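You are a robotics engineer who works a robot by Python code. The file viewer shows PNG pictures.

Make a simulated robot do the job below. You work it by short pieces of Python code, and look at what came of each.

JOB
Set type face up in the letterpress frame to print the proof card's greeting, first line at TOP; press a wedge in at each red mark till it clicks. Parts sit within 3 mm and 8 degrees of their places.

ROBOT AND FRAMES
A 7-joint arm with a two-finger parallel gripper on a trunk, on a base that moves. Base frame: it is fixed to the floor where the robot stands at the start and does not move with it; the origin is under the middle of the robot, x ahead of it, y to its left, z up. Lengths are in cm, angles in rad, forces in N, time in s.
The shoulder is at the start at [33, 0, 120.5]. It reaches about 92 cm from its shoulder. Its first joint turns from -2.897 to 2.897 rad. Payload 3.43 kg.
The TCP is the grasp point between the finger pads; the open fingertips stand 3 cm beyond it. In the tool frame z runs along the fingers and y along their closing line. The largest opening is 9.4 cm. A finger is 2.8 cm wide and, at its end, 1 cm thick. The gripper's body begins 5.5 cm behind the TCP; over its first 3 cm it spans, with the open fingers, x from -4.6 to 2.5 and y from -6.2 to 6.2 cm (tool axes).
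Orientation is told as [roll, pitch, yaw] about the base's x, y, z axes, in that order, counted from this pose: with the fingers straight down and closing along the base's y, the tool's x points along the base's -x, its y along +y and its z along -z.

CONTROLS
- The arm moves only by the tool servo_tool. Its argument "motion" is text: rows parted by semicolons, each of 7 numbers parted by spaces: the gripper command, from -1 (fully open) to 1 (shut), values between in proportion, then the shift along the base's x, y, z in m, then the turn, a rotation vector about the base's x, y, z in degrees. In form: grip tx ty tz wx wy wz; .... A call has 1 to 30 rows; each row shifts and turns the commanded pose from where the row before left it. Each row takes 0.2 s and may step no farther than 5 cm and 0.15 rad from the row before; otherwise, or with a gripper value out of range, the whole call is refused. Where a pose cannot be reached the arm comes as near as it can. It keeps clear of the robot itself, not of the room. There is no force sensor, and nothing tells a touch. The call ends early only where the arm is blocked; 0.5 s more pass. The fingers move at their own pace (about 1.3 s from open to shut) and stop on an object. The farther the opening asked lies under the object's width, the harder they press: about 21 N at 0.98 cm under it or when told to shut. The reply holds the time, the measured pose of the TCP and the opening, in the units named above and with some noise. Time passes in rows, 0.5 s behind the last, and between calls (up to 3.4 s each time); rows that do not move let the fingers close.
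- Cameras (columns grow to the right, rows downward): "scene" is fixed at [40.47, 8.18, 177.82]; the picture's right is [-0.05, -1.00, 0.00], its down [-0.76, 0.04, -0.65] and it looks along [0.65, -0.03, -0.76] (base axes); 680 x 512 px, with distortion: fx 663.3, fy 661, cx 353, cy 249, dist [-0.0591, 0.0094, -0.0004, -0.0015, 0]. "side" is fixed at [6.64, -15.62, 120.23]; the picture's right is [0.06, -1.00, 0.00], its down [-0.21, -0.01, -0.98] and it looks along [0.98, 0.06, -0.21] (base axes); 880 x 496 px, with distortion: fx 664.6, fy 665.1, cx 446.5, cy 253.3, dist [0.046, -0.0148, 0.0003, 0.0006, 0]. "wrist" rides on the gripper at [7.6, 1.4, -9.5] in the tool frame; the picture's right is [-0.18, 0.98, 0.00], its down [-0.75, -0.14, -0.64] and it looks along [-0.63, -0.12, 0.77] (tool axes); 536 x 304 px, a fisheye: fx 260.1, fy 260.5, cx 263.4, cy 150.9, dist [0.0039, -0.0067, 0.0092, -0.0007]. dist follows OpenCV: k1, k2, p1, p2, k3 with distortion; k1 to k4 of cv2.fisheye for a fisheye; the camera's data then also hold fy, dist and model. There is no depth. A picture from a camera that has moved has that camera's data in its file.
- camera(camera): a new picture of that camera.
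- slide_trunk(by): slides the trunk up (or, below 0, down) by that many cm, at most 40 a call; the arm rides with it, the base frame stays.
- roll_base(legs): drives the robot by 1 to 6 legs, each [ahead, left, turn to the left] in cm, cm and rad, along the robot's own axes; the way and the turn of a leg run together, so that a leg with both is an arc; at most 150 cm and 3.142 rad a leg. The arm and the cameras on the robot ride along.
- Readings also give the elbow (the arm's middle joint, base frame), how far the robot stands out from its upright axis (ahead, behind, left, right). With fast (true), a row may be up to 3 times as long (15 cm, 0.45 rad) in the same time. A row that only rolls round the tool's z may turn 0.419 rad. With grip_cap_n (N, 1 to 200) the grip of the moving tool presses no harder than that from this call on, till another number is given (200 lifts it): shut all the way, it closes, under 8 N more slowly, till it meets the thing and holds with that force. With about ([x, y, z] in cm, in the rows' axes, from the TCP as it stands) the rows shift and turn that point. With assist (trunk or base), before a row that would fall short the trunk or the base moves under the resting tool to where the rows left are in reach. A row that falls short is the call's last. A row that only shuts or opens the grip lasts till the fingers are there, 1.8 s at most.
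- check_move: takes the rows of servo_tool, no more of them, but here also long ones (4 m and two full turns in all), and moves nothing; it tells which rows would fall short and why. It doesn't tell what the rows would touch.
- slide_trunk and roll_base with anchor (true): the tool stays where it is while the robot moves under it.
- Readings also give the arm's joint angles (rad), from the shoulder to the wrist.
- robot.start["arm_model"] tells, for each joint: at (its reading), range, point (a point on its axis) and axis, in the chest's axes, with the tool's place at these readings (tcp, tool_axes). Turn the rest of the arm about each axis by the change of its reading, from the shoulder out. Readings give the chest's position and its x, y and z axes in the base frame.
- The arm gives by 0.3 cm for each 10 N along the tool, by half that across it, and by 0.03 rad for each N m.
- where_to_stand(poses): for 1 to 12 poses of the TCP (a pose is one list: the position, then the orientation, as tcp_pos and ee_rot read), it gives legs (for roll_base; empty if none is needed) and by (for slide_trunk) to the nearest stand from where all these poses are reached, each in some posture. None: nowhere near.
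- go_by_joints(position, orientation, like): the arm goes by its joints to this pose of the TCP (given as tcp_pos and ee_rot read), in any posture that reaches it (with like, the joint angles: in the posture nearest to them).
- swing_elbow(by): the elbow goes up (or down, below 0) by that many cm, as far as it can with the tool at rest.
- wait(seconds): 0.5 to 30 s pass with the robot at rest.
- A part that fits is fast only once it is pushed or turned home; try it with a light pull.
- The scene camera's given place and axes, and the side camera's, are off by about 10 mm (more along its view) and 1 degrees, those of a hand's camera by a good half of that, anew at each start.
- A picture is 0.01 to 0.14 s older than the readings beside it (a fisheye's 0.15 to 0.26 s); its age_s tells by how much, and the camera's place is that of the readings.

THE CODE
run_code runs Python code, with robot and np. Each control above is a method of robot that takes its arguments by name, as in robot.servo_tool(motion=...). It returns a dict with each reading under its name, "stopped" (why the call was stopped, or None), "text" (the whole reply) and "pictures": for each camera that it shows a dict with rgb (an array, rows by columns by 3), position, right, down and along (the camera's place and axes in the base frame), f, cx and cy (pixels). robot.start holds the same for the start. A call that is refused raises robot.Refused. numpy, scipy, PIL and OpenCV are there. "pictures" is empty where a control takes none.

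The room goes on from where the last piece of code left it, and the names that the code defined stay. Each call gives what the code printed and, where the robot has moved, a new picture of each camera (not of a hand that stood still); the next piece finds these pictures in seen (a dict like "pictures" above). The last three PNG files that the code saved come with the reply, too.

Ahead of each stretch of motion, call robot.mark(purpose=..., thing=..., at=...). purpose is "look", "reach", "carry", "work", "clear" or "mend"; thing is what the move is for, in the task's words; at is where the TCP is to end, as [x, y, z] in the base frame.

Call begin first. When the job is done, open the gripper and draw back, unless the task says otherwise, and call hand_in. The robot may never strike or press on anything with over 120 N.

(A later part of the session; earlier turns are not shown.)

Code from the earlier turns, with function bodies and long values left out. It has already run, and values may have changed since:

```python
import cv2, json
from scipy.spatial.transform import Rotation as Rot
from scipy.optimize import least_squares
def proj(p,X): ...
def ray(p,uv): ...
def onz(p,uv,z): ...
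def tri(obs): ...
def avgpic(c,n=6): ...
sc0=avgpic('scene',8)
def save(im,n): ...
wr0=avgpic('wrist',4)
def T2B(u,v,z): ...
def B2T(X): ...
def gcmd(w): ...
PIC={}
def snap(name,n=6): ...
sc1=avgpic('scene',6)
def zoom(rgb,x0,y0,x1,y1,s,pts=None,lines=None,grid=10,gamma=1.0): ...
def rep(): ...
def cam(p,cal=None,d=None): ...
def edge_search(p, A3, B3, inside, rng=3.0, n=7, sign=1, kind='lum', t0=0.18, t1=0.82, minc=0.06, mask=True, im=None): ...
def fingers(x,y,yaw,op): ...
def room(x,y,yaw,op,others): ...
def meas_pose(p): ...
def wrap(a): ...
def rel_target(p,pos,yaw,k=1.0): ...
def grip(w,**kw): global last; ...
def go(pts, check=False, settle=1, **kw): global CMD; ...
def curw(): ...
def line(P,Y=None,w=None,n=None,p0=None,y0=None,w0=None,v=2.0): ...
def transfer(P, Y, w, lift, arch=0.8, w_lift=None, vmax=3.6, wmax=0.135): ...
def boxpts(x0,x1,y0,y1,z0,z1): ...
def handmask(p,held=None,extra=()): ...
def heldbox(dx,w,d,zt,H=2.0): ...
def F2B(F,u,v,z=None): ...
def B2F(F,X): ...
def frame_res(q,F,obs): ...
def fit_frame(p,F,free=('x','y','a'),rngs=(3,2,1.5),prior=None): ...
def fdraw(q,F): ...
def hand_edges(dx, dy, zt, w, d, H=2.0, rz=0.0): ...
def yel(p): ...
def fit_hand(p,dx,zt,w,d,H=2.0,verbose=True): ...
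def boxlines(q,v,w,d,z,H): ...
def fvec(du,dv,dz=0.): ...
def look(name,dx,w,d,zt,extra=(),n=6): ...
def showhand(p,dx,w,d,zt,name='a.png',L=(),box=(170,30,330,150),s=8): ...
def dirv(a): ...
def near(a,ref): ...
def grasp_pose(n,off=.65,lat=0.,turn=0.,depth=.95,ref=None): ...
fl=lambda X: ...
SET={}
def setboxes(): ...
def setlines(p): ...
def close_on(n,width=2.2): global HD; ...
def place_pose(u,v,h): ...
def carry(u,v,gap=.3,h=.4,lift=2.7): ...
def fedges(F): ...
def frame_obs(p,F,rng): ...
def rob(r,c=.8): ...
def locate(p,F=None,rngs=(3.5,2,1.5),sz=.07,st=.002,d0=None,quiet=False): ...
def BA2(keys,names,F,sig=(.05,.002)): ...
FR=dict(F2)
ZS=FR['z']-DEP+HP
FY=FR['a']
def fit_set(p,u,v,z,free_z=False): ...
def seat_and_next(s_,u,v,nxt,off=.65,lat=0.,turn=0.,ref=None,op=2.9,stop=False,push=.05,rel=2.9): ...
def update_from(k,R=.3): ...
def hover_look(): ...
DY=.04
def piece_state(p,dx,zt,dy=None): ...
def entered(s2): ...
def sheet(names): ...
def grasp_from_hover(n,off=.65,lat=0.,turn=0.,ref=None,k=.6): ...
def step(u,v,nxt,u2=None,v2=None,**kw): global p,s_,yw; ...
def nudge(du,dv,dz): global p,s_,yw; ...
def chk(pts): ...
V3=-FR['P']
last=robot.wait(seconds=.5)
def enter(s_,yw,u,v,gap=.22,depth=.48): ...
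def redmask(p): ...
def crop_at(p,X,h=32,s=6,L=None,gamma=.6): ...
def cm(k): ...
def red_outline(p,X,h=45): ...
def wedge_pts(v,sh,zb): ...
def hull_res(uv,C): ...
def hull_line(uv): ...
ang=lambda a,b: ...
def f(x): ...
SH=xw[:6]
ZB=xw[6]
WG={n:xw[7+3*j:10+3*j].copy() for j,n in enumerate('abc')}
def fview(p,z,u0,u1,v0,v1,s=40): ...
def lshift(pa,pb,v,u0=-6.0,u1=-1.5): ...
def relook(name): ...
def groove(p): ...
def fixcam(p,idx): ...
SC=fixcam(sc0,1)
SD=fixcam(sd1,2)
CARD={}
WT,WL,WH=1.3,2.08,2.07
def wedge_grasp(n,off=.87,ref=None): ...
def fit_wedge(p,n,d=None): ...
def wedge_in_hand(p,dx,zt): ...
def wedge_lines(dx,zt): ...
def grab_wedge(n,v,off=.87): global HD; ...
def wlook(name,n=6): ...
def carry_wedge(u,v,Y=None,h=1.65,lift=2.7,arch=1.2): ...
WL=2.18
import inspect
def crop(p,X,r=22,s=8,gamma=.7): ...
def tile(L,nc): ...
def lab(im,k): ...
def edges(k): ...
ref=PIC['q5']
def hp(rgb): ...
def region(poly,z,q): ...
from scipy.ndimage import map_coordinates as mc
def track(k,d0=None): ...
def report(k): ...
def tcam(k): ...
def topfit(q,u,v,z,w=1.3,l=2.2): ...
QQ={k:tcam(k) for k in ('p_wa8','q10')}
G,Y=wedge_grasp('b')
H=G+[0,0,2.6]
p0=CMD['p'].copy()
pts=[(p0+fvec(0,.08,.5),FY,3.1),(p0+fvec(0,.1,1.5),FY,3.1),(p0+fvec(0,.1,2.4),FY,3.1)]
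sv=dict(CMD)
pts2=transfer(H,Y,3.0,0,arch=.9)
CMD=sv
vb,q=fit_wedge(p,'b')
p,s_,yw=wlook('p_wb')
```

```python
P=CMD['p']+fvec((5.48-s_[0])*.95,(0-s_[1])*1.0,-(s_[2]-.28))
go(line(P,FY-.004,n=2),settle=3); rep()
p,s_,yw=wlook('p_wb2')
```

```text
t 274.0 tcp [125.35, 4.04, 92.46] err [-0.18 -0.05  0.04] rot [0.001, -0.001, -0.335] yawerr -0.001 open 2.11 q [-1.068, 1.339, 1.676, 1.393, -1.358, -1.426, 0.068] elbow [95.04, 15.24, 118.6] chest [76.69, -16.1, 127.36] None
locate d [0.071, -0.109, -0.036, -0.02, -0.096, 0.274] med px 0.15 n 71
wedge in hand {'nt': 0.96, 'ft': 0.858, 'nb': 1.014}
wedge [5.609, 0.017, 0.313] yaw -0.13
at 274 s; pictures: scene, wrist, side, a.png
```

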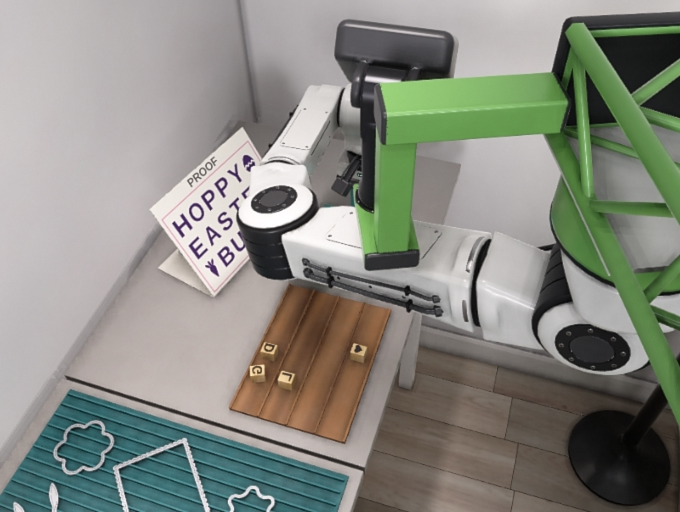

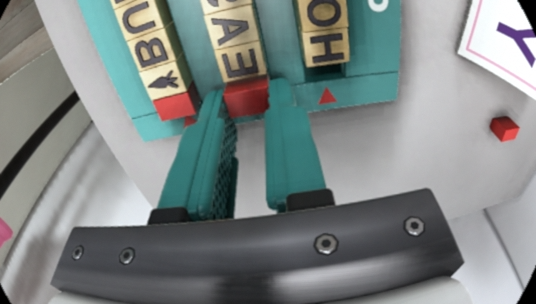

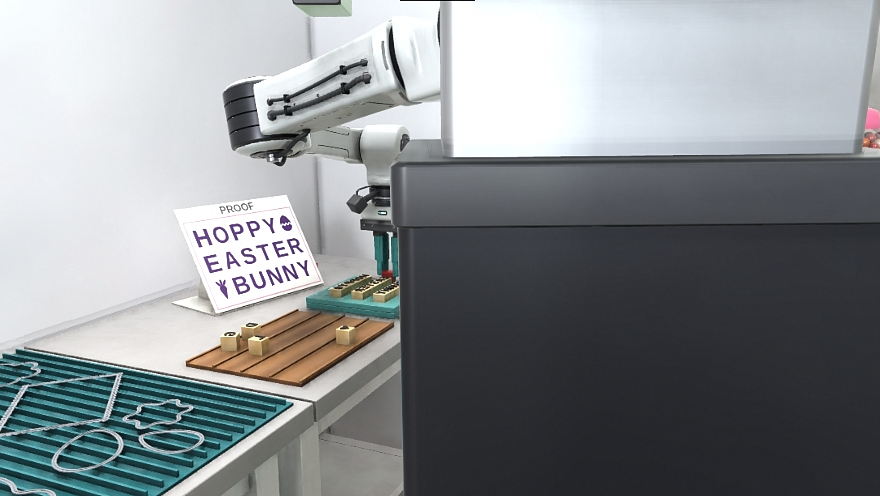

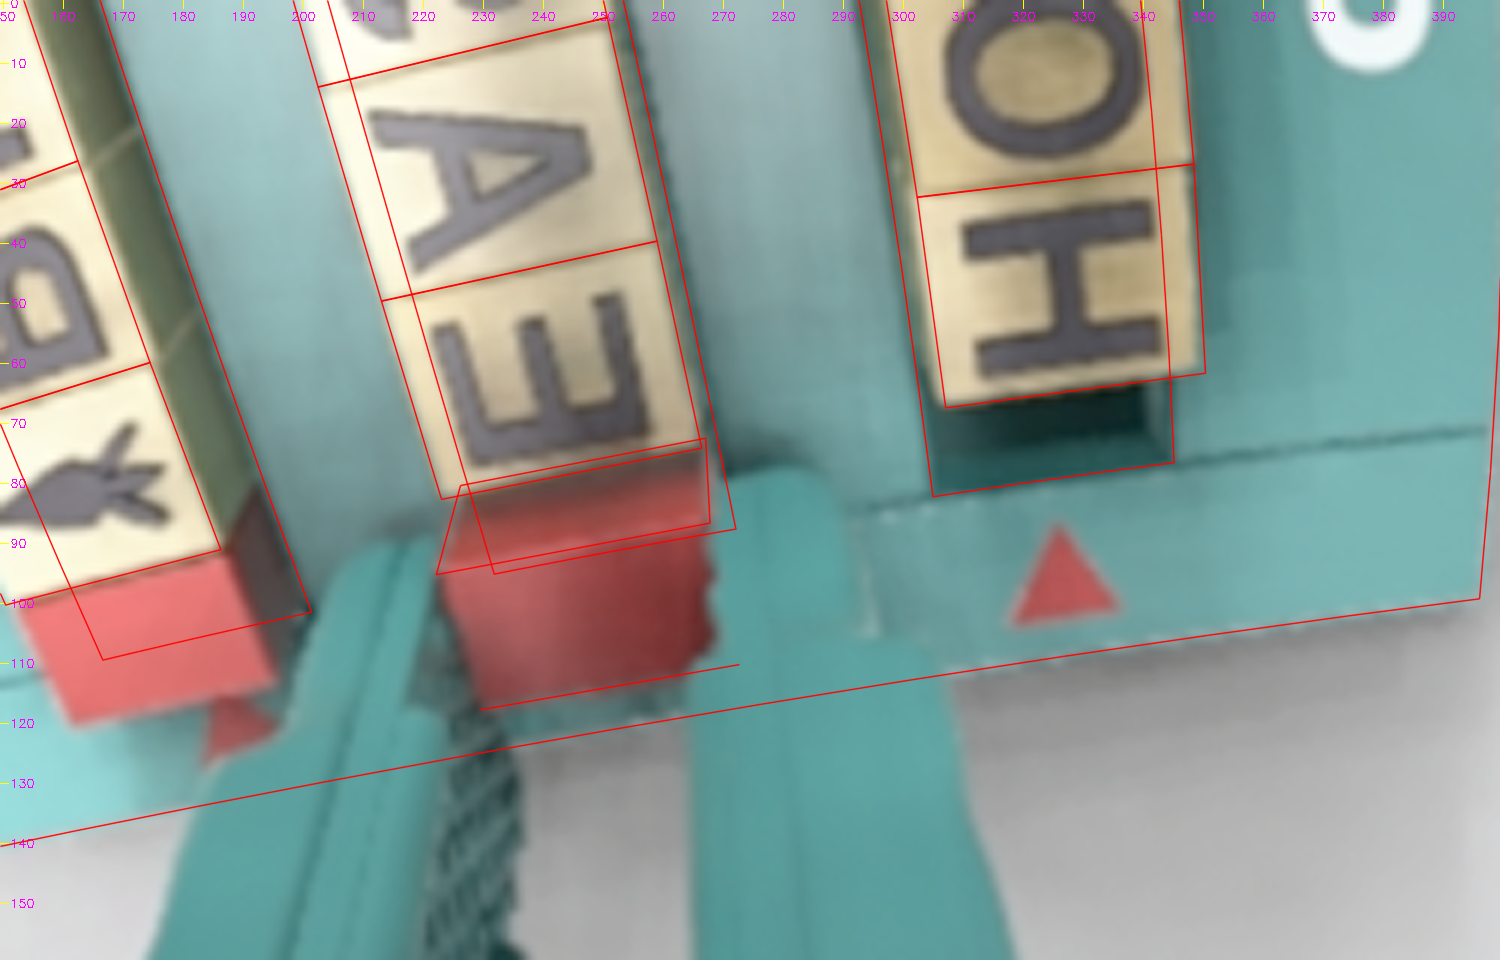

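```python
Pb=CMD['p']+fvec(-.15,-.0,0)
robot.mark(purpose='work',thing='wedge',at=fl(np.r_[Pb[:2],91.4]))
go([(np.r_[Pb[:2],z],CMD['yaw'],curw()) for z in (92.25,91.9,91.62)],settle=1); rep(); snap('w0',4)
p,s_,yw=wlook('p_wb3')
```

```text
t 274.9 tcp [125.11, 4.19, 91.71] err [-0.27  0.05  0.09] rot [-0.001, -0.001, -0.335] yawerr -0.001 open 2.11 q [-1.072, 1.326, 1.682, 1.389, -1.347, -1.417, 0.072] elbow [94.75, 15.19, 118.11] chest [76.69, -16.11, 127.36] None
locate d [0.193, -0.068, 0.135, -0.017, -0.037, 0.162] med px 0.08 n 65
wedge in hand {'nt': 0.947, 'ft': 0.859}
wedge [5.39, 0.055, -0.295] yaw -0.15
at 275 s; pictures: scene, wrist, side, a.png
```

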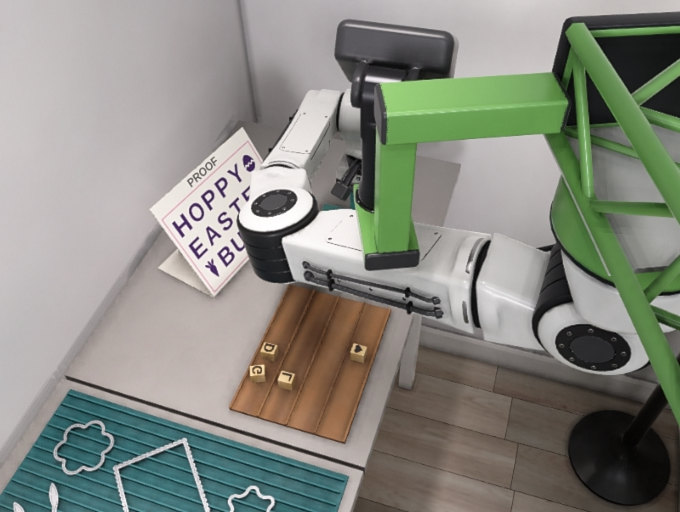

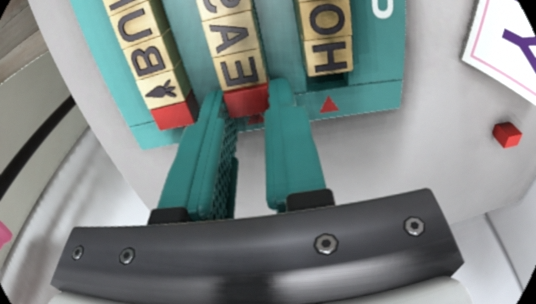

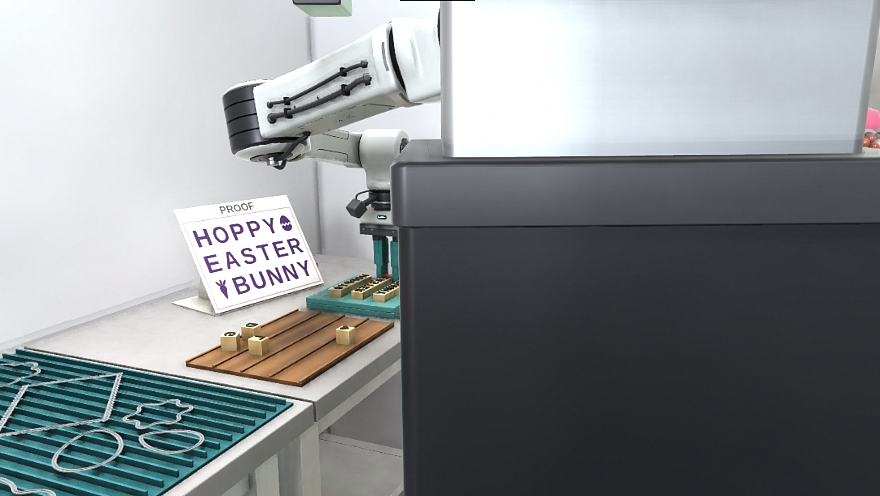

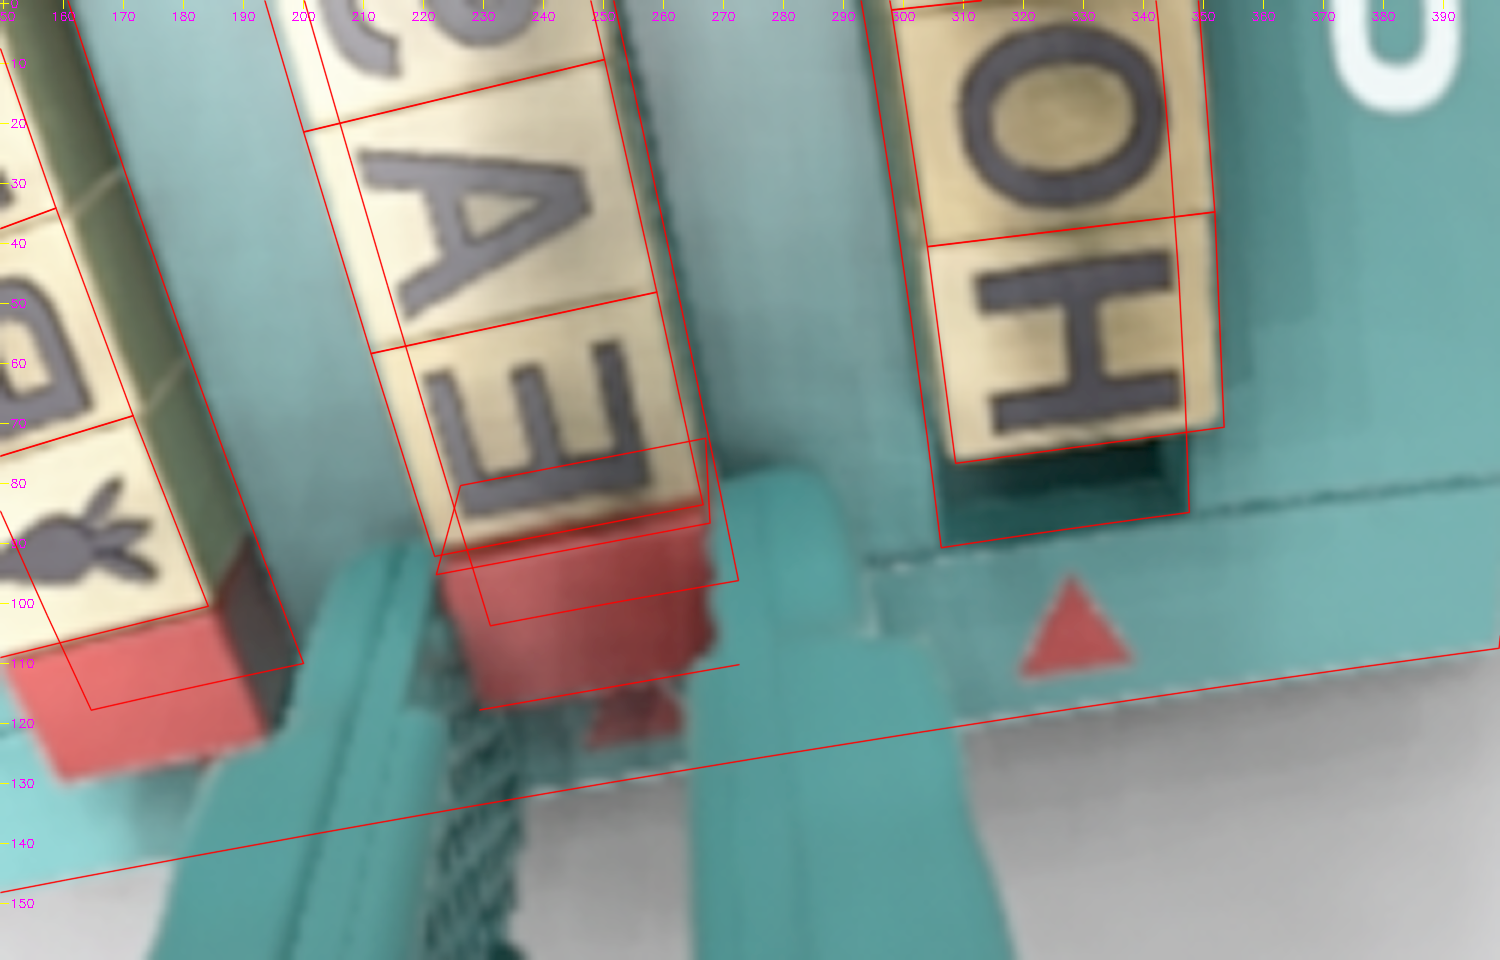

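```python
def make_ref(k):
    p=PIC[k]; q=cam(p,None,p['d']); yy,xx=np.mgrid[6:190,20:516]; uv=np.c_[xx.ravel(),yy.ravel()].astype(float)
    hm=cv2.dilate(handmask(p,heldbox(HD['dx'],WT,WL,HD['zt'],WH)).astype(np.uint8),np.ones((17,17),np.uint8))[yy.ravel(),xx.ravel()]>0
    def fuv(X):
        d=X[:,:2]-[FR['x'],FR['y']]; c,s=np.cos(FR['a']),np.sin(FR['a']); return d[:,0]*c+d[:,1]*s,-d[:,0]*s+d[:,1]*c
    X1=onz(q,uv,ZS+.03); u,v=fuv(X1); m1=(u>-6)&(u<4.6)&(np.min(np.abs(v[:,None]-[4.21,0,-4.21]),1)<.95)
    X2=onz(q,uv,FR['z']); u2,v2=fuv(X2); ontype=(u>-6.5)&(u<6.6)&(np.min(np.abs(v[:,None]-[4.21,0,-4.21]),1)<1.6)
    m2=(np.abs(u2)<8.5)&(np.abs(v2)<9.1)&~ontype&((np.abs(u2)>6.5)|(np.abs(v2)>6))
    X3=onz(q,uv,86.2); u3,v3=fuv(X3); m3=(v3<-15)&(ray(q,uv)[:,2]<-.3); X3b=onz(q,uv,10.); m4=(v3>13)&(v3<22)&(u3<16)&(ray(q,uv)[:,2]<-.3)
    X=np.where(m1[:,None],X1,np.where(m2[:,None],X2,np.where(m3[:,None],X3b,onz(q,uv,87.5)))); h=hp(p['rgb']); gm=np.hypot(cv2.Sobel(h,5,1,0),cv2.Sobel(h,5,0,1))/8
    sel=(m1|m2|m3|m4)&~hm&(gm[yy.ravel(),xx.ravel()]>.008)&(np.hypot(uv[:,0]-263,uv[:,1]-151)<272)
    return dict(p=p,X=X[sel],I=h[yy.ravel(),xx.ravel()][sel])
def track2(Rf,k):
    p=Rf['p']; h=hp(PIC[k]['rgb']); x0=np.r_[PIC[k]['tcp']-p['tcp'],0,0,0,1.]
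    def f(x):
        uv=proj(cam(p,None,p['d']+x[:6]),Rf['X']); return mc(h,[uv[:,1],uv[:,0]],order=3,mode='nearest')*x[6]-Rf['I']
    x=least_squares(f,x0,x_scale=[1,1,1,.05,.05,.05,1],loss='soft_l1',f_scale=.02).x
    t,R=p['loc']; R=Rot.from_rotvec(x[3:6]).as_matrix()@R; t=t+x[:3]; c=t+R@[HD['dx'],DY,HD['zt']+WH]; s=np.r_[B2F(FR,c),c[2]-FR['z']]
    q=cam(p,None,p['d']+x[:6]); q['rgb']=PIC[k]['rgb']; return s,t,q
RF=make_ref('p_wb3'); print(len(RF['X']))
for i,z in enumerate((91.42,91.27,91.15,91.03,90.9,90.65)):
    go([(np.r_[Pb[:2],z],CMD['yaw'],curw())],settle=1); snap('w%d'%(i+1),4); s,t,q=track2(RF,'w%d'%(i+1)); a,b=edges('w%d'%(i+1))
    print(z,'read',last['tcp_pos'][2],'true z %.3f'%t[2],'wedge',np.round(s,3).tolist(),'far %.2f diff %.2f'%(b,b-a))
```

```text
16925
91.42 read 91.57 true z 91.605 wedge [5.402, 0.046, -0.489] far 116.29 diff 27.59
91.27 read 91.57 true z 91.518 wedge [5.446, 0.018, -0.574] far 116.29 diff 27.63
91.15 read 91.57 true z 91.518 wedge [5.447, 0.019, -0.574] far 116.30 diff 27.69
91.03 read 91.57 true z 91.518 wedge [5.447, 0.019, -0.573] far 116.25 diff 27.67
90.9 read 91.57 true z 91.516 wedge [5.447, 0.021, -0.575] far 116.23 diff 27.66
90.65 read 91.56 true z 91.513 wedge [5.45, 0.023, -0.576] far 116.30 diff 27.85
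at 278 s; pictures: scene, wrist, side
```

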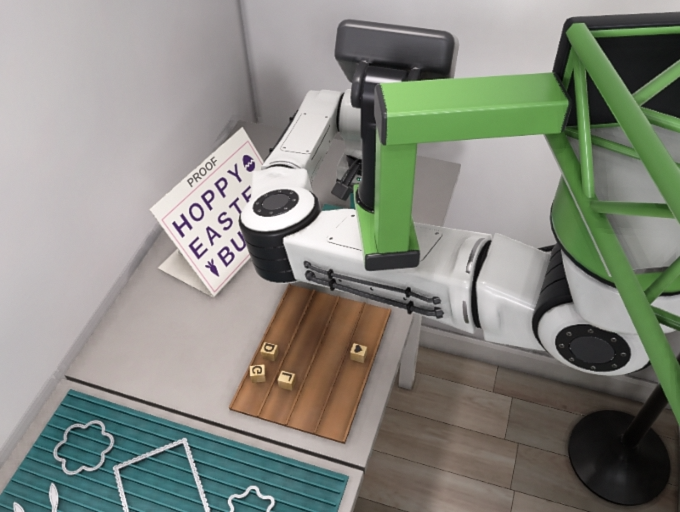

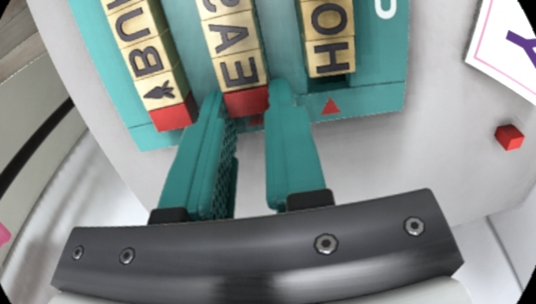

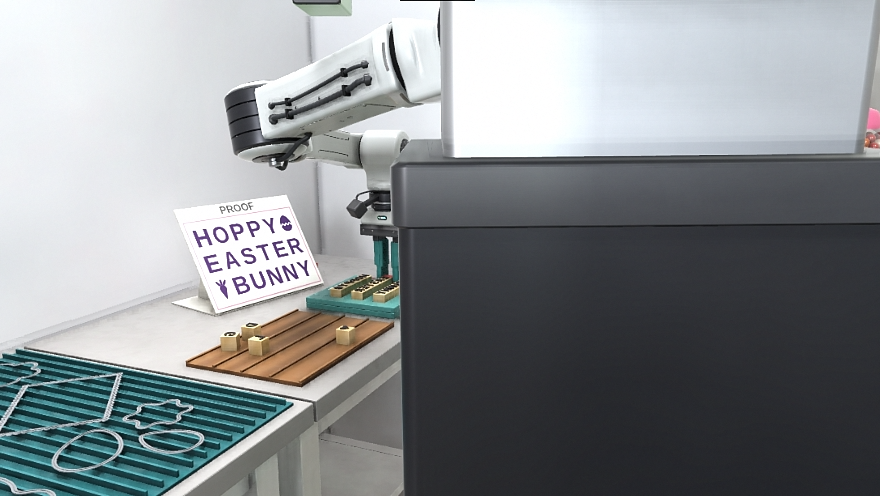

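```python
robot.mark(purpose='clear',thing='wedge',at=fl(np.r_[Pb[:2],91.5]))
Yb=CMD['yaw']
go([(np.r_[Pb[:2],z],Yb,w) for z,w in ((91.05,1.),(91.35,1.),(91.35,3.),(91.35,3.),(91.35,3.))],settle=1); rep(); snap('w7',8)
s,t,q7=track2(RF,'w7'); print(s,t, edges('w7'))
for z in (89.34,89.44,89.565):
    print('b',z,topfit(q7,5.47,0,z)); print('a',z,topfit(q7,5.47,V3,z))
ims=[zoom(PIC[k]['rgb'],140,60,300,140,8,None,None,gamma=.7) for k in ('w6','w7')]
save(tile(ims,1),'a.png')
```

```text
t 279.8 tcp [125.16, 4.13, 91.42] err [-0.22 -0.01  0.07] rot [-0.003, -0.001, -0.329] yawerr 0.005 open 3.0 q [-1.07, 1.319, 1.681, 1.382, -1.344, -1.421, 0.073] elbow [94.4, 15.31, 117.88] chest [76.75, -16.09, 127.39] None
[ 5.35  0.06 -0.74] [125.27   4.08  91.35] (np.float64(92.01169175487878), np.float64(119.724920601148))
b 89.34 {'vm': (-1.112, -0.3), 'up': (6.232, 0.3), 'vp': (1.086, -0.9), 'um': (4.852, -0.6)}
a 89.34 {'vm': (-5.302, 0.4), 'up': (6.125, 11.5), 'vp': (-3.133, -7.4), 'um': (4.843, -0.2)}
b 89.44 {'vm': (-1.084, -0.1), 'up': (6.17, 0.3), 'vp': (1.094, -0.4), 'um': (4.803, -0.6)}
a 89.44 {'vm': (-5.237, 0.4), 'up': (6.091, 8.9), 'vp': (-3.09, -7.6), 'um': (4.795, -0.3)}
b 89.565 {'vm': (-1.05, -0.2), 'up': (6.092, 0.3), 'vp': (1.105, 0.6), 'um': (4.74, -0.7)}
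a 89.565 {'vm': (-5.153, 0.5), 'up': (6.087, 0.5), 'vp': (-3.04, -8.2), 'um': (4.733, -0.1)}
at 280 s; pictures: scene, wrist, side, a.png
```

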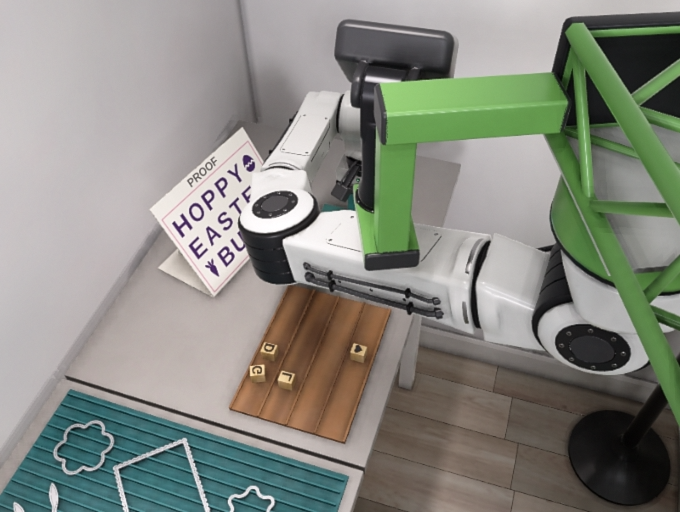

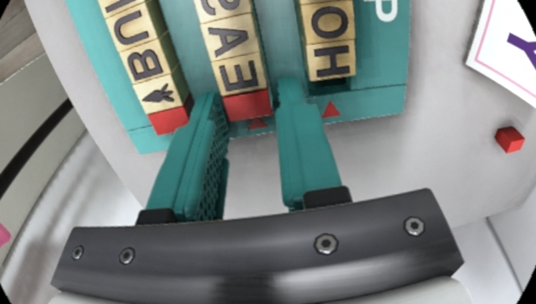

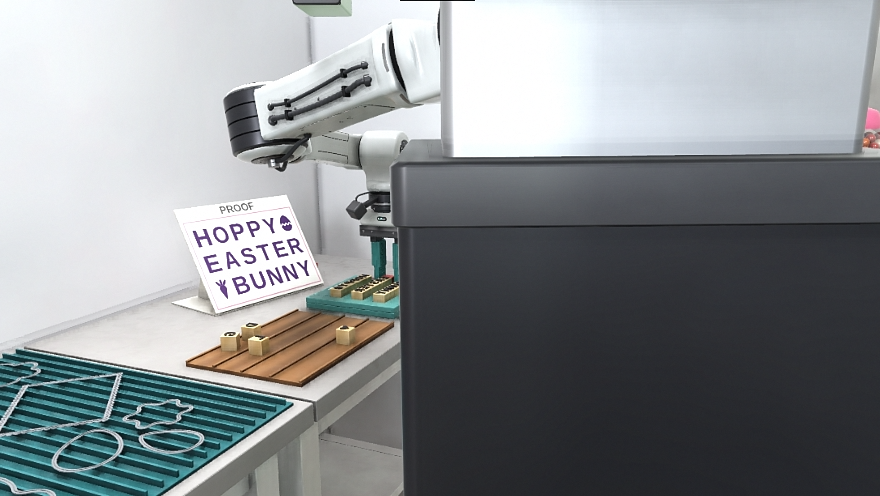

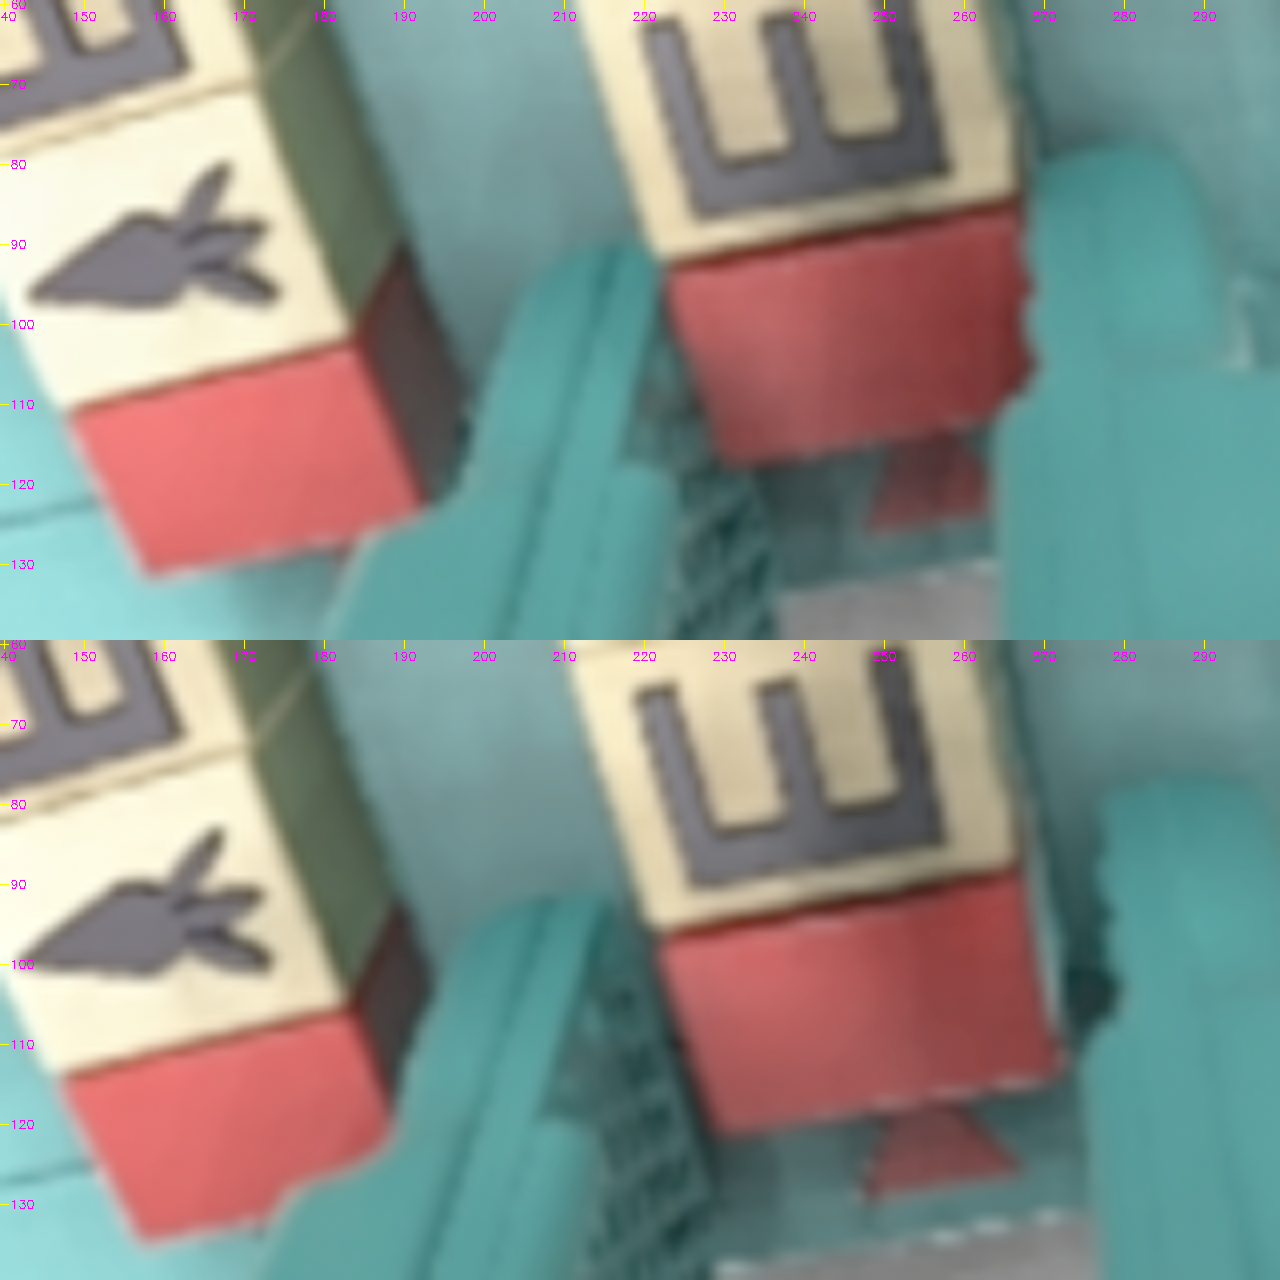

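```python
def edge_u(q,u,v0,v1,z,sg,inside):
    f=q['rgb'].astype(float); red=(f[...,0]-(f[...,1]+f[...,2])/2)/255*2
    o=edge_search(q,F2B(FR,u,v0,z),F2B(FR,u,v1,z),F2B(FR,*inside,z)[None],3,15,1,t0=0,t1=1,minc=.05,mask=False,im=red)
    X=np.array([B2F(FR,x) for x in onz(q,o,z)]); return round(float(np.median(X[:,0])),3)
for k in ('p_wb','p_wb2','w0','w6','w7'):
    q=cam(PIC[k],None,PIC[k]['d']) if 'd' in PIC[k] else track2(RF,k)[2]
    print(k,'a far',edge_u(q,6.15,V3-.9,V3-.2,89.44,1,(5.47,V3-.5)), 'b far',edge_u(q,6.15,-.9,-.2,89.44,1,(5.47,-.5)) if k in('w6','w7') else '')
print(last['text'])
print(robot.start['arm_model'])
```

```text
p_wb a far 6.17 b far 
p_wb2 a far 6.171 b far 
w0 a far 6.175 b far 
w6 a far 6.177 b far 6.182
w7 a far 6.173 b far 6.177
time: 279.8
tcp_pos: [125.16, 4.13, 91.42]
ee_rot: [-0.003, -0.001, -0.329]
opening: 3.0
joint angles: [-1.07, 1.319, 1.681, 1.382, -1.344, -1.421, 0.073]
elbow: [94.4, 15.31, 117.88]
joints allow a turn about the tool's z of: [2.793, -3.142]
trunk travel left (down, up): [-47.0, 14.0]
robot x, y, heading: [44.07, -18.81, 0.083]
stands out: [89.6, 45.0, 36.9, 32.5]
chest position: [76.75, -16.09, 127.39]
chest axes: [[0.9964, 0.0853, -0.0002], [-0.0853, 0.9964, -0.0001], [0.0002, 0.0001, 1.0]]
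{'at': [0.00122, 1.56905, 1.11108, 1.86733, -1.71287, -2.00992, -1.89997], 'range': [[-2.86234, 2.86234], [-1.15192, 2.16421], [-2.56563, 2.56563], [0.03491, 2.56563], [-2.86234, 2.86234], [-2.00713, 2.00713], [-3.00197, 3.00197]], 'point': [[-0.03, 0.0, 10.03], [-0.02, 0.0, 0.03], [11.11, -0.01, 0.01], [37.07, -3.4, 1.64], [37.58, -13.41, 6.59], [24.92, -30.49, 16.09], [24.93, -30.48, 9.09]], 'axis': [[0.0002, 0.0, -1.0], [-0.0012, -1.0, 0.0], [1.0, -0.0012, -0.0015], [-0.0019, -0.4437, -0.8962], [-0.2925, -0.8567, 0.4248], [-0.9464, 0.3231, -0.0001], [0.0002, 0.0004, -1.0]], 'slides': [False, False, False, False, False, False, False], 'tcp': [24.93, -30.48, -4.41], 'tool_axes': [[-1.0, -0.0001, -0.0002], [-0.0001, 1.0, 0.0004], [0.0002, 0.0004, -1.0]]}
at 280 s; pictures: none, as the robot has not moved
```

```python
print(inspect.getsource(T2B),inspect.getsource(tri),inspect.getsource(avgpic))
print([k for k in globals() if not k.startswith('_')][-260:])
sc=avgpic('scene',4); sd=avgpic('side',4)
def fx(p,C): q=dict(C); q['rgb']=p['rgb']; return q
print(type(SC), SC.keys() if isinstance(SC,dict) else SC)
```

```text
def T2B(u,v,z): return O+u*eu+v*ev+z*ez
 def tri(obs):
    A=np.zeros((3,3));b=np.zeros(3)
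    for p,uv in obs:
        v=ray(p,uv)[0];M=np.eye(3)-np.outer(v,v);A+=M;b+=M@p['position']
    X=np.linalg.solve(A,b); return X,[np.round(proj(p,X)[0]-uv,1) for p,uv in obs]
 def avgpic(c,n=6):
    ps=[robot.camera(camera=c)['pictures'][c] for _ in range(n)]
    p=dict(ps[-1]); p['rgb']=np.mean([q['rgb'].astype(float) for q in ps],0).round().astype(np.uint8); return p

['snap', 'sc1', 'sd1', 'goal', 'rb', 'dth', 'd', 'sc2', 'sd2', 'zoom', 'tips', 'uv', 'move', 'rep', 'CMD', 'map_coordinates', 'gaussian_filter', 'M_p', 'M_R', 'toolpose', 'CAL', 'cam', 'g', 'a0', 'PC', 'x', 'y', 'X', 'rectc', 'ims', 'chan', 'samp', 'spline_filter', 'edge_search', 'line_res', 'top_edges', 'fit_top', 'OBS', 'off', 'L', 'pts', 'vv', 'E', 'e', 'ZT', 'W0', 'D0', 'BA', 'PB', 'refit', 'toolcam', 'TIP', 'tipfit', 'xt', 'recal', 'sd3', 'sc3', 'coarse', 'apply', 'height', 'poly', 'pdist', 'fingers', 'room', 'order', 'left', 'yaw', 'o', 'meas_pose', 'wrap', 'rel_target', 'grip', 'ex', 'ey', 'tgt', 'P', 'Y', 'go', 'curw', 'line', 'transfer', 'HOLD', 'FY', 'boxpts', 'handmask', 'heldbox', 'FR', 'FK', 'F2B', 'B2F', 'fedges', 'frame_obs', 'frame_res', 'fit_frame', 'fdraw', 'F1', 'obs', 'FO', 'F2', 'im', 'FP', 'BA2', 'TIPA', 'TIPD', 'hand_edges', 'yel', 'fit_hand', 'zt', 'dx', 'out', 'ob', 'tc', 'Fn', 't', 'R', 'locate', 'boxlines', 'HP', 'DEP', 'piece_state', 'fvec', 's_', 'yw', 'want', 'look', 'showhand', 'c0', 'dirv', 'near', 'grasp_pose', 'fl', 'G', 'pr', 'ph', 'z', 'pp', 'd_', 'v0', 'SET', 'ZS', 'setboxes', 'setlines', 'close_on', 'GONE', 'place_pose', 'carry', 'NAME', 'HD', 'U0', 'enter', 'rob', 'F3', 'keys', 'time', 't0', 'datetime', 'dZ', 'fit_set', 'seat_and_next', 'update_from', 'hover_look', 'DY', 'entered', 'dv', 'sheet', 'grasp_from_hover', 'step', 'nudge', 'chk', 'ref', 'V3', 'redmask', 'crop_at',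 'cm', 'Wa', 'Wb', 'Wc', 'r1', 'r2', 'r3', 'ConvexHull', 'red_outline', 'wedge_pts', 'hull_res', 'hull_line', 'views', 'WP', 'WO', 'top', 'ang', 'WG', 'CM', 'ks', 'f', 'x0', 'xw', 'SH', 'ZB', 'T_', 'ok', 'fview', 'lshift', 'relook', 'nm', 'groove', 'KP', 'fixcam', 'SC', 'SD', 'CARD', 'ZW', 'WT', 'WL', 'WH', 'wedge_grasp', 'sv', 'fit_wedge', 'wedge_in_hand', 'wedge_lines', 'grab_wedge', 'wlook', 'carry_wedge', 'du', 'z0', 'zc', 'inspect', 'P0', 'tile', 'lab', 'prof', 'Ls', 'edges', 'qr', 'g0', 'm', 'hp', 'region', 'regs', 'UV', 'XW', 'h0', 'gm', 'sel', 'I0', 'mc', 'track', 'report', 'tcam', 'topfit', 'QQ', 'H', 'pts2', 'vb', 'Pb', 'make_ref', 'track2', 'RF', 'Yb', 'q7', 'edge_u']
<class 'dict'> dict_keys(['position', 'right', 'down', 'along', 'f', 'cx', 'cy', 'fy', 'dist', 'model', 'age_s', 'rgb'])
at 280 s; pictures: none, as the robot has not moved
```

```python
print(CARD); print('wr0' in globals())
S1=fx(sc,SC); S2=fx(sd,SD)
CC=np.array([F2B(FR,*c) for c in [(-17.3,20.2,86.4),(6.1,14.6,86.4),(8.1,23.6,103.1),(-15.1,29.3,103)]])
leg=[T2B(-45,-11.5,z) for z in (0,30,55,70,82)]
print(leg)
a=zoom(S1['rgb'],140,110,320,310,5,np.vstack([proj(S1,CC),proj(S1,np.r_[WG['c'][:2],88.2][None])]),None)
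b=zoom(S2['rgb'],160,170,340,370,5,np.vstack([proj(S2,CC),proj(S2,np.r_[WG['c'][:2],88.2][None])]),None)
save(np.hstack([a,b]),'a.png')
b=zoom(S2['rgb'],150,300,450,496,4,proj(S2,np.array(leg)),None); save(b,'b.png')
b=zoom(S1['rgb'],200,330,480,512,4,proj(S1,np.array(leg)),None); save(b,'c.png')
robot.camera(camera='side');
```

```text
{'bl': array([109.52,  30.8 ,  86.46]), 'br': array([129.86,  17.89,  86.37]), 'tr': array([134.63,  25.78, 103.12]), 'tl': array([114.57,  38.68, 102.95])}
True
[array([70.58,  8.58,  0.  ]), array([70.58,  8.58, 30.  ]), array([70.58,  8.58, 55.  ]), array([70.58,  8.58, 70.  ]), array([70.58,  8.58, 82.  ])]
at 280 s; pictures: a.png, b.png, c.png
```

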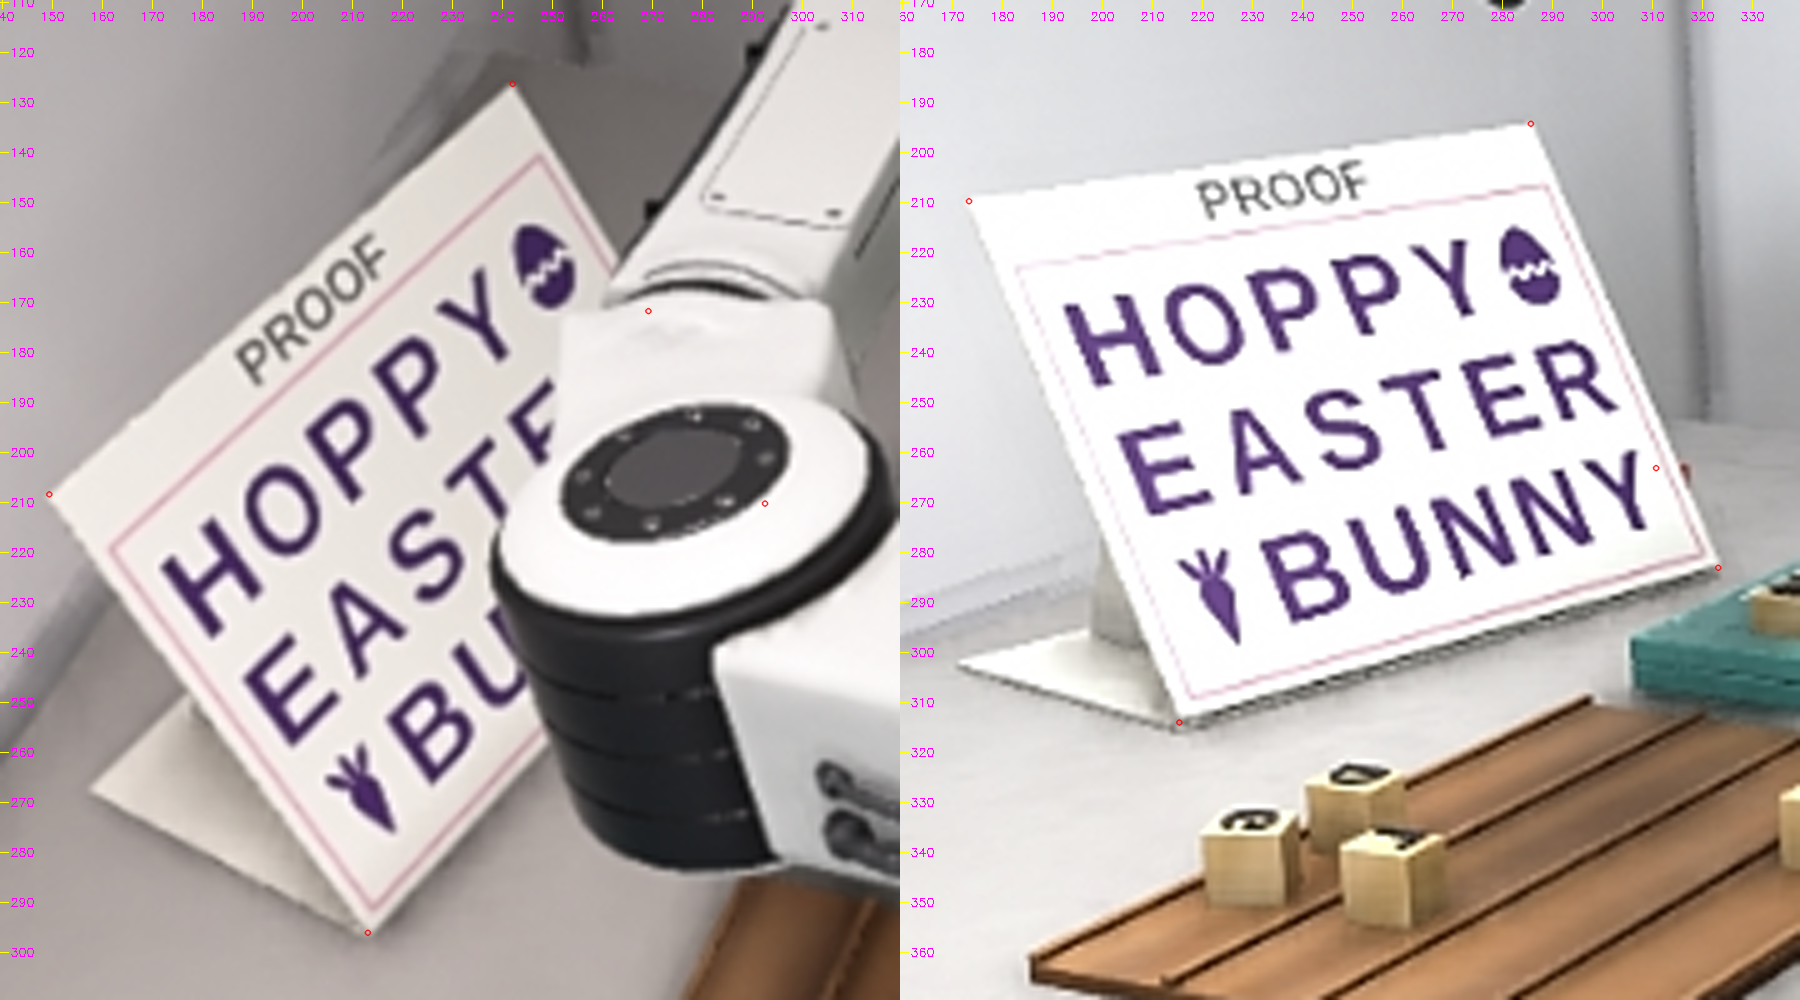

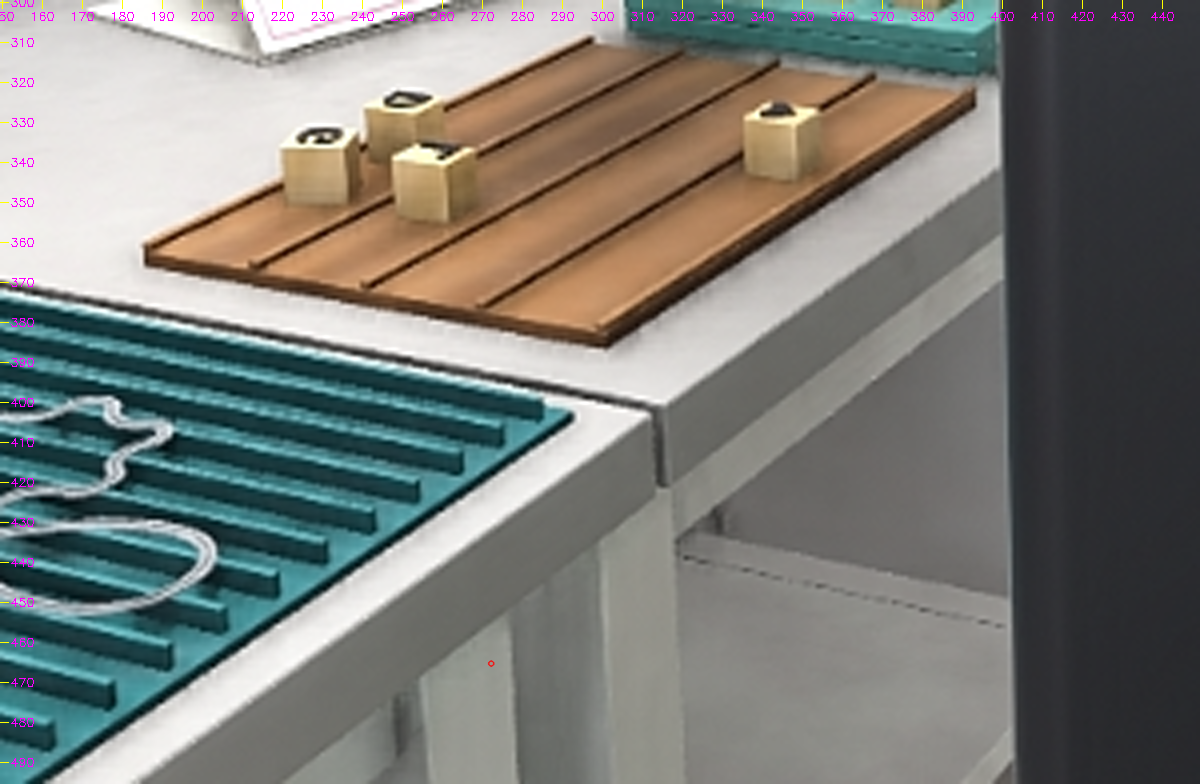

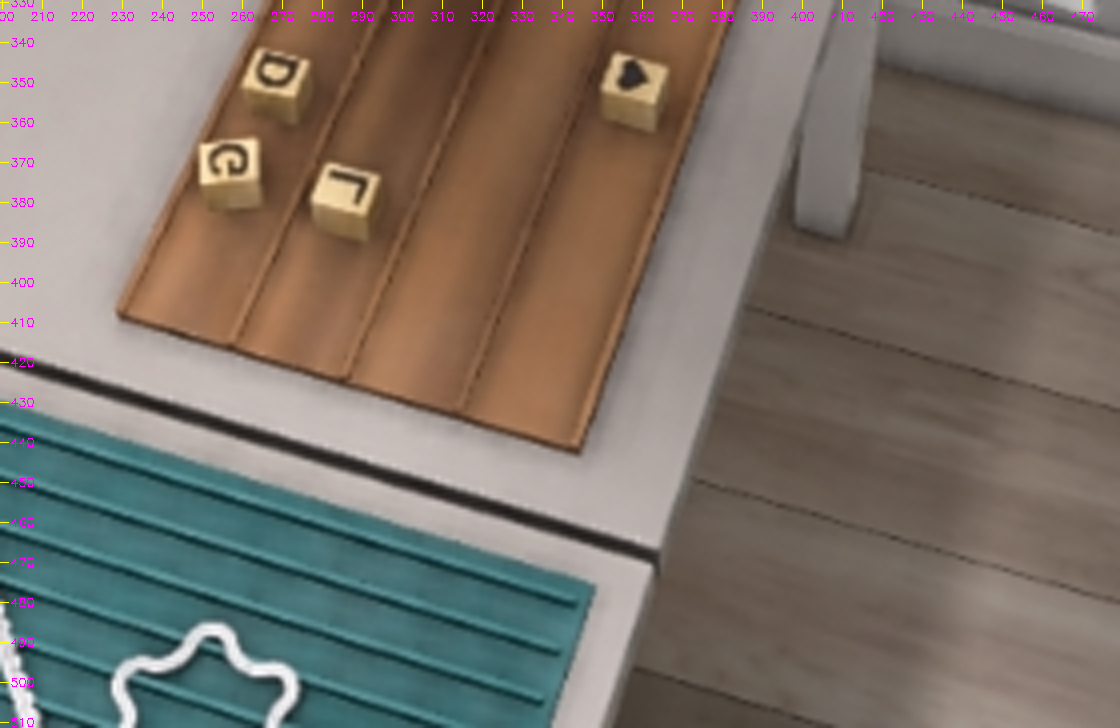

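```python
def stretch(im):
    f=im.astype(float); lo,hi=np.percentile(f,[8,97]); return np.clip((f-lo)/(hi-lo)*255,0,255).astype(np.uint8)
im=S2['rgb'].copy(); im[400:496,200:340]=stretch(im[400:496,200:340])
save(zoom(im,200,400,340,496,9),'a.png')
X,r=tri([(S1,np.array([363.,471.])),(S2,np.array([312.,403.]))]); print('teal corner',B2T(X),r)
X,r=tri([(S1,np.array([364.5,467.])),(S2,np.array([315.5,400.5]))]); print('work corner',B2T(X),r)
print('far leg foot',[np.round(B2T(x),1) for x in onz(S1,np.array([[398.,386.],[410.5,390.]]),0.)])
print('edge',[np.round(B2T(x),1) for x in onz(S1,np.array([[396.,360.],[364.,466.],[352,510]]),86.2)])
save(wr0['rgb'],'b.png'); save(sc0['rgb'] if 'sc0' in globals() else sc1['rgb'],'c.png')
robot.camera(camera='side');
```

```text
teal corner [[-37.16 -11.31  85.78]] [array([-0.2,  0.1]), array([ 0.2, -0.1])]
work corner [[-36.54 -11.35  85.82]] [array([-0.1,  0.1]), array([ 0. , -0.1])]
far leg foot [array([[25.4, -2. ,  0. ]]), array([[25.3, -6. ,  0. ]])]
edge [array([[-18.3, -10.6,  86.2]]), array([[-36.6, -11.3,  86.2]]), array([[-43. , -11.7,  86.2]])]
at 280 s; pictures: a.png, b.png, c.png
```

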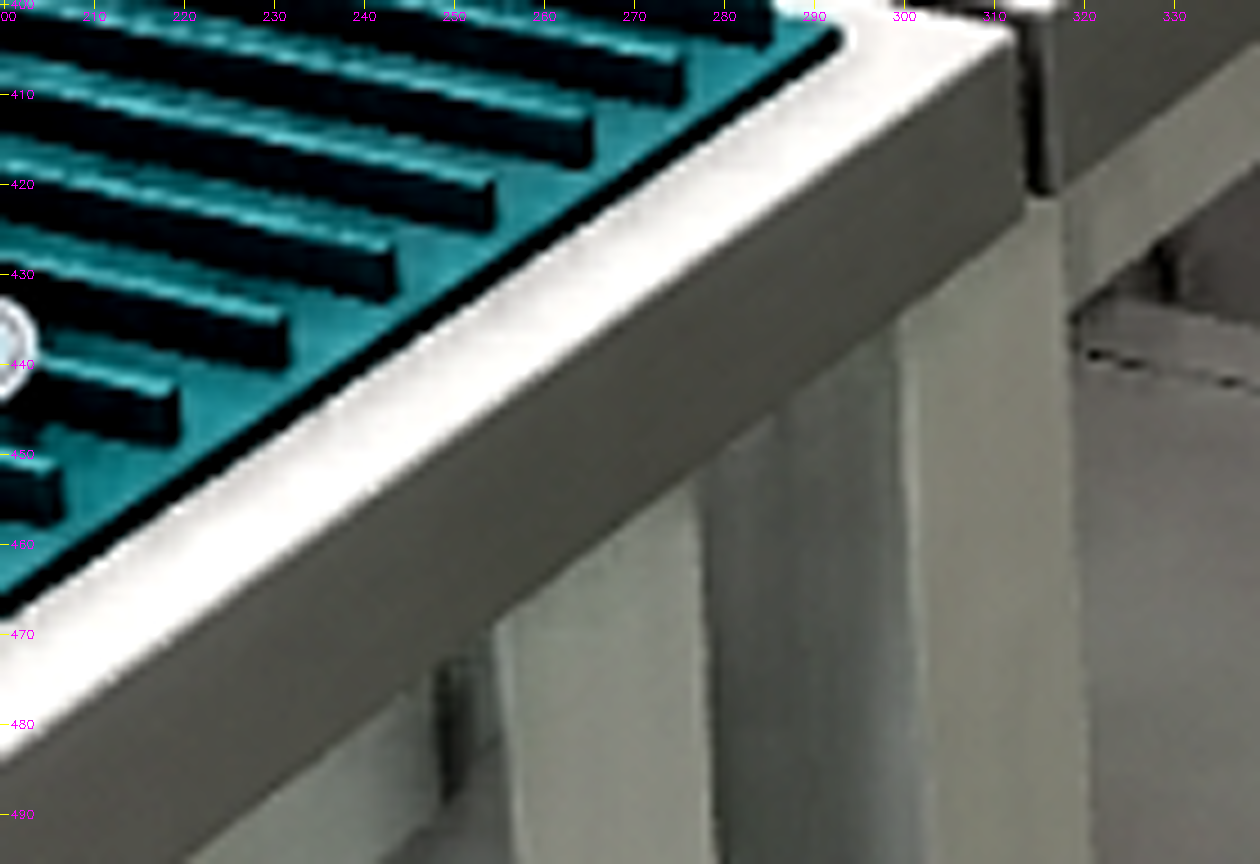

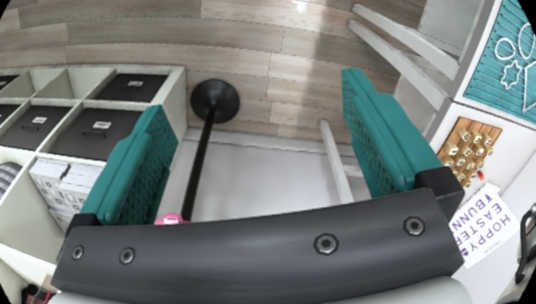

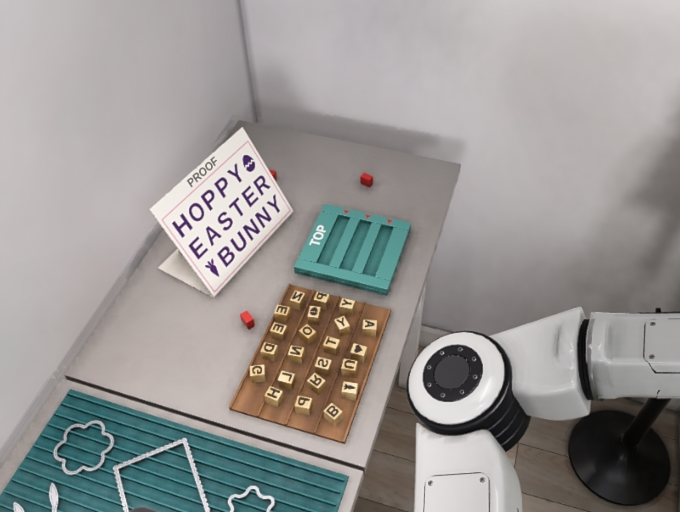

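```python
print('side cam',B2T(S2['position']))
for px in [(255.5,475),(277.5,475),(302,475),(320,475)]:
    r=ray(S2,np.array(px,float))[0]; o=B2T(S2['position'])[0]; d=B2T(S2['position']+r)[0]-o
    print(px,[np.round(o+d*(v-o[1])/d[1],1).tolist() for v in(-11.3,-9,-7,-5)])
save(zoom(wr0['rgb'],330,0,480,130,8),'a.png')
print(wr0['position'],wr0.keys())
robot.camera(camera='side');
```

```text
side cam [[-97.08 -55.45 119.42]]
(255.5, 475) [[-47.5, -11.3, 82.2], [-44.9, -9.0, 80.2], [-42.6, -7.0, 78.6], [-40.4, -5.0, 76.9]]
(277.5, 475) [[-44.0, -11.3, 80.3], [-41.3, -9.0, 78.3], [-38.9, -7.0, 76.5], [-36.5, -5.0, 74.7]]
(302, 475) [[-39.8, -11.3, 78.0], [-36.8, -9.0, 75.8], [-34.2, -7.0, 73.9], [-31.6, -5.0, 72.1]]
(320, 475) [[-36.3, -11.3, 76.1], [-33.2, -9.0, 73.8], [-30.4, -7.0, 71.9], [-27.7, -5.0, 69.9]]
[ 50.25 -29.01 125.6 ] dict_keys(['position', 'right', 'down', 'along', 'f', 'cx', 'cy', 'fy', 'dist', 'model', 'age_s', 'rgb'])
at 280 s; pictures: a.png
```

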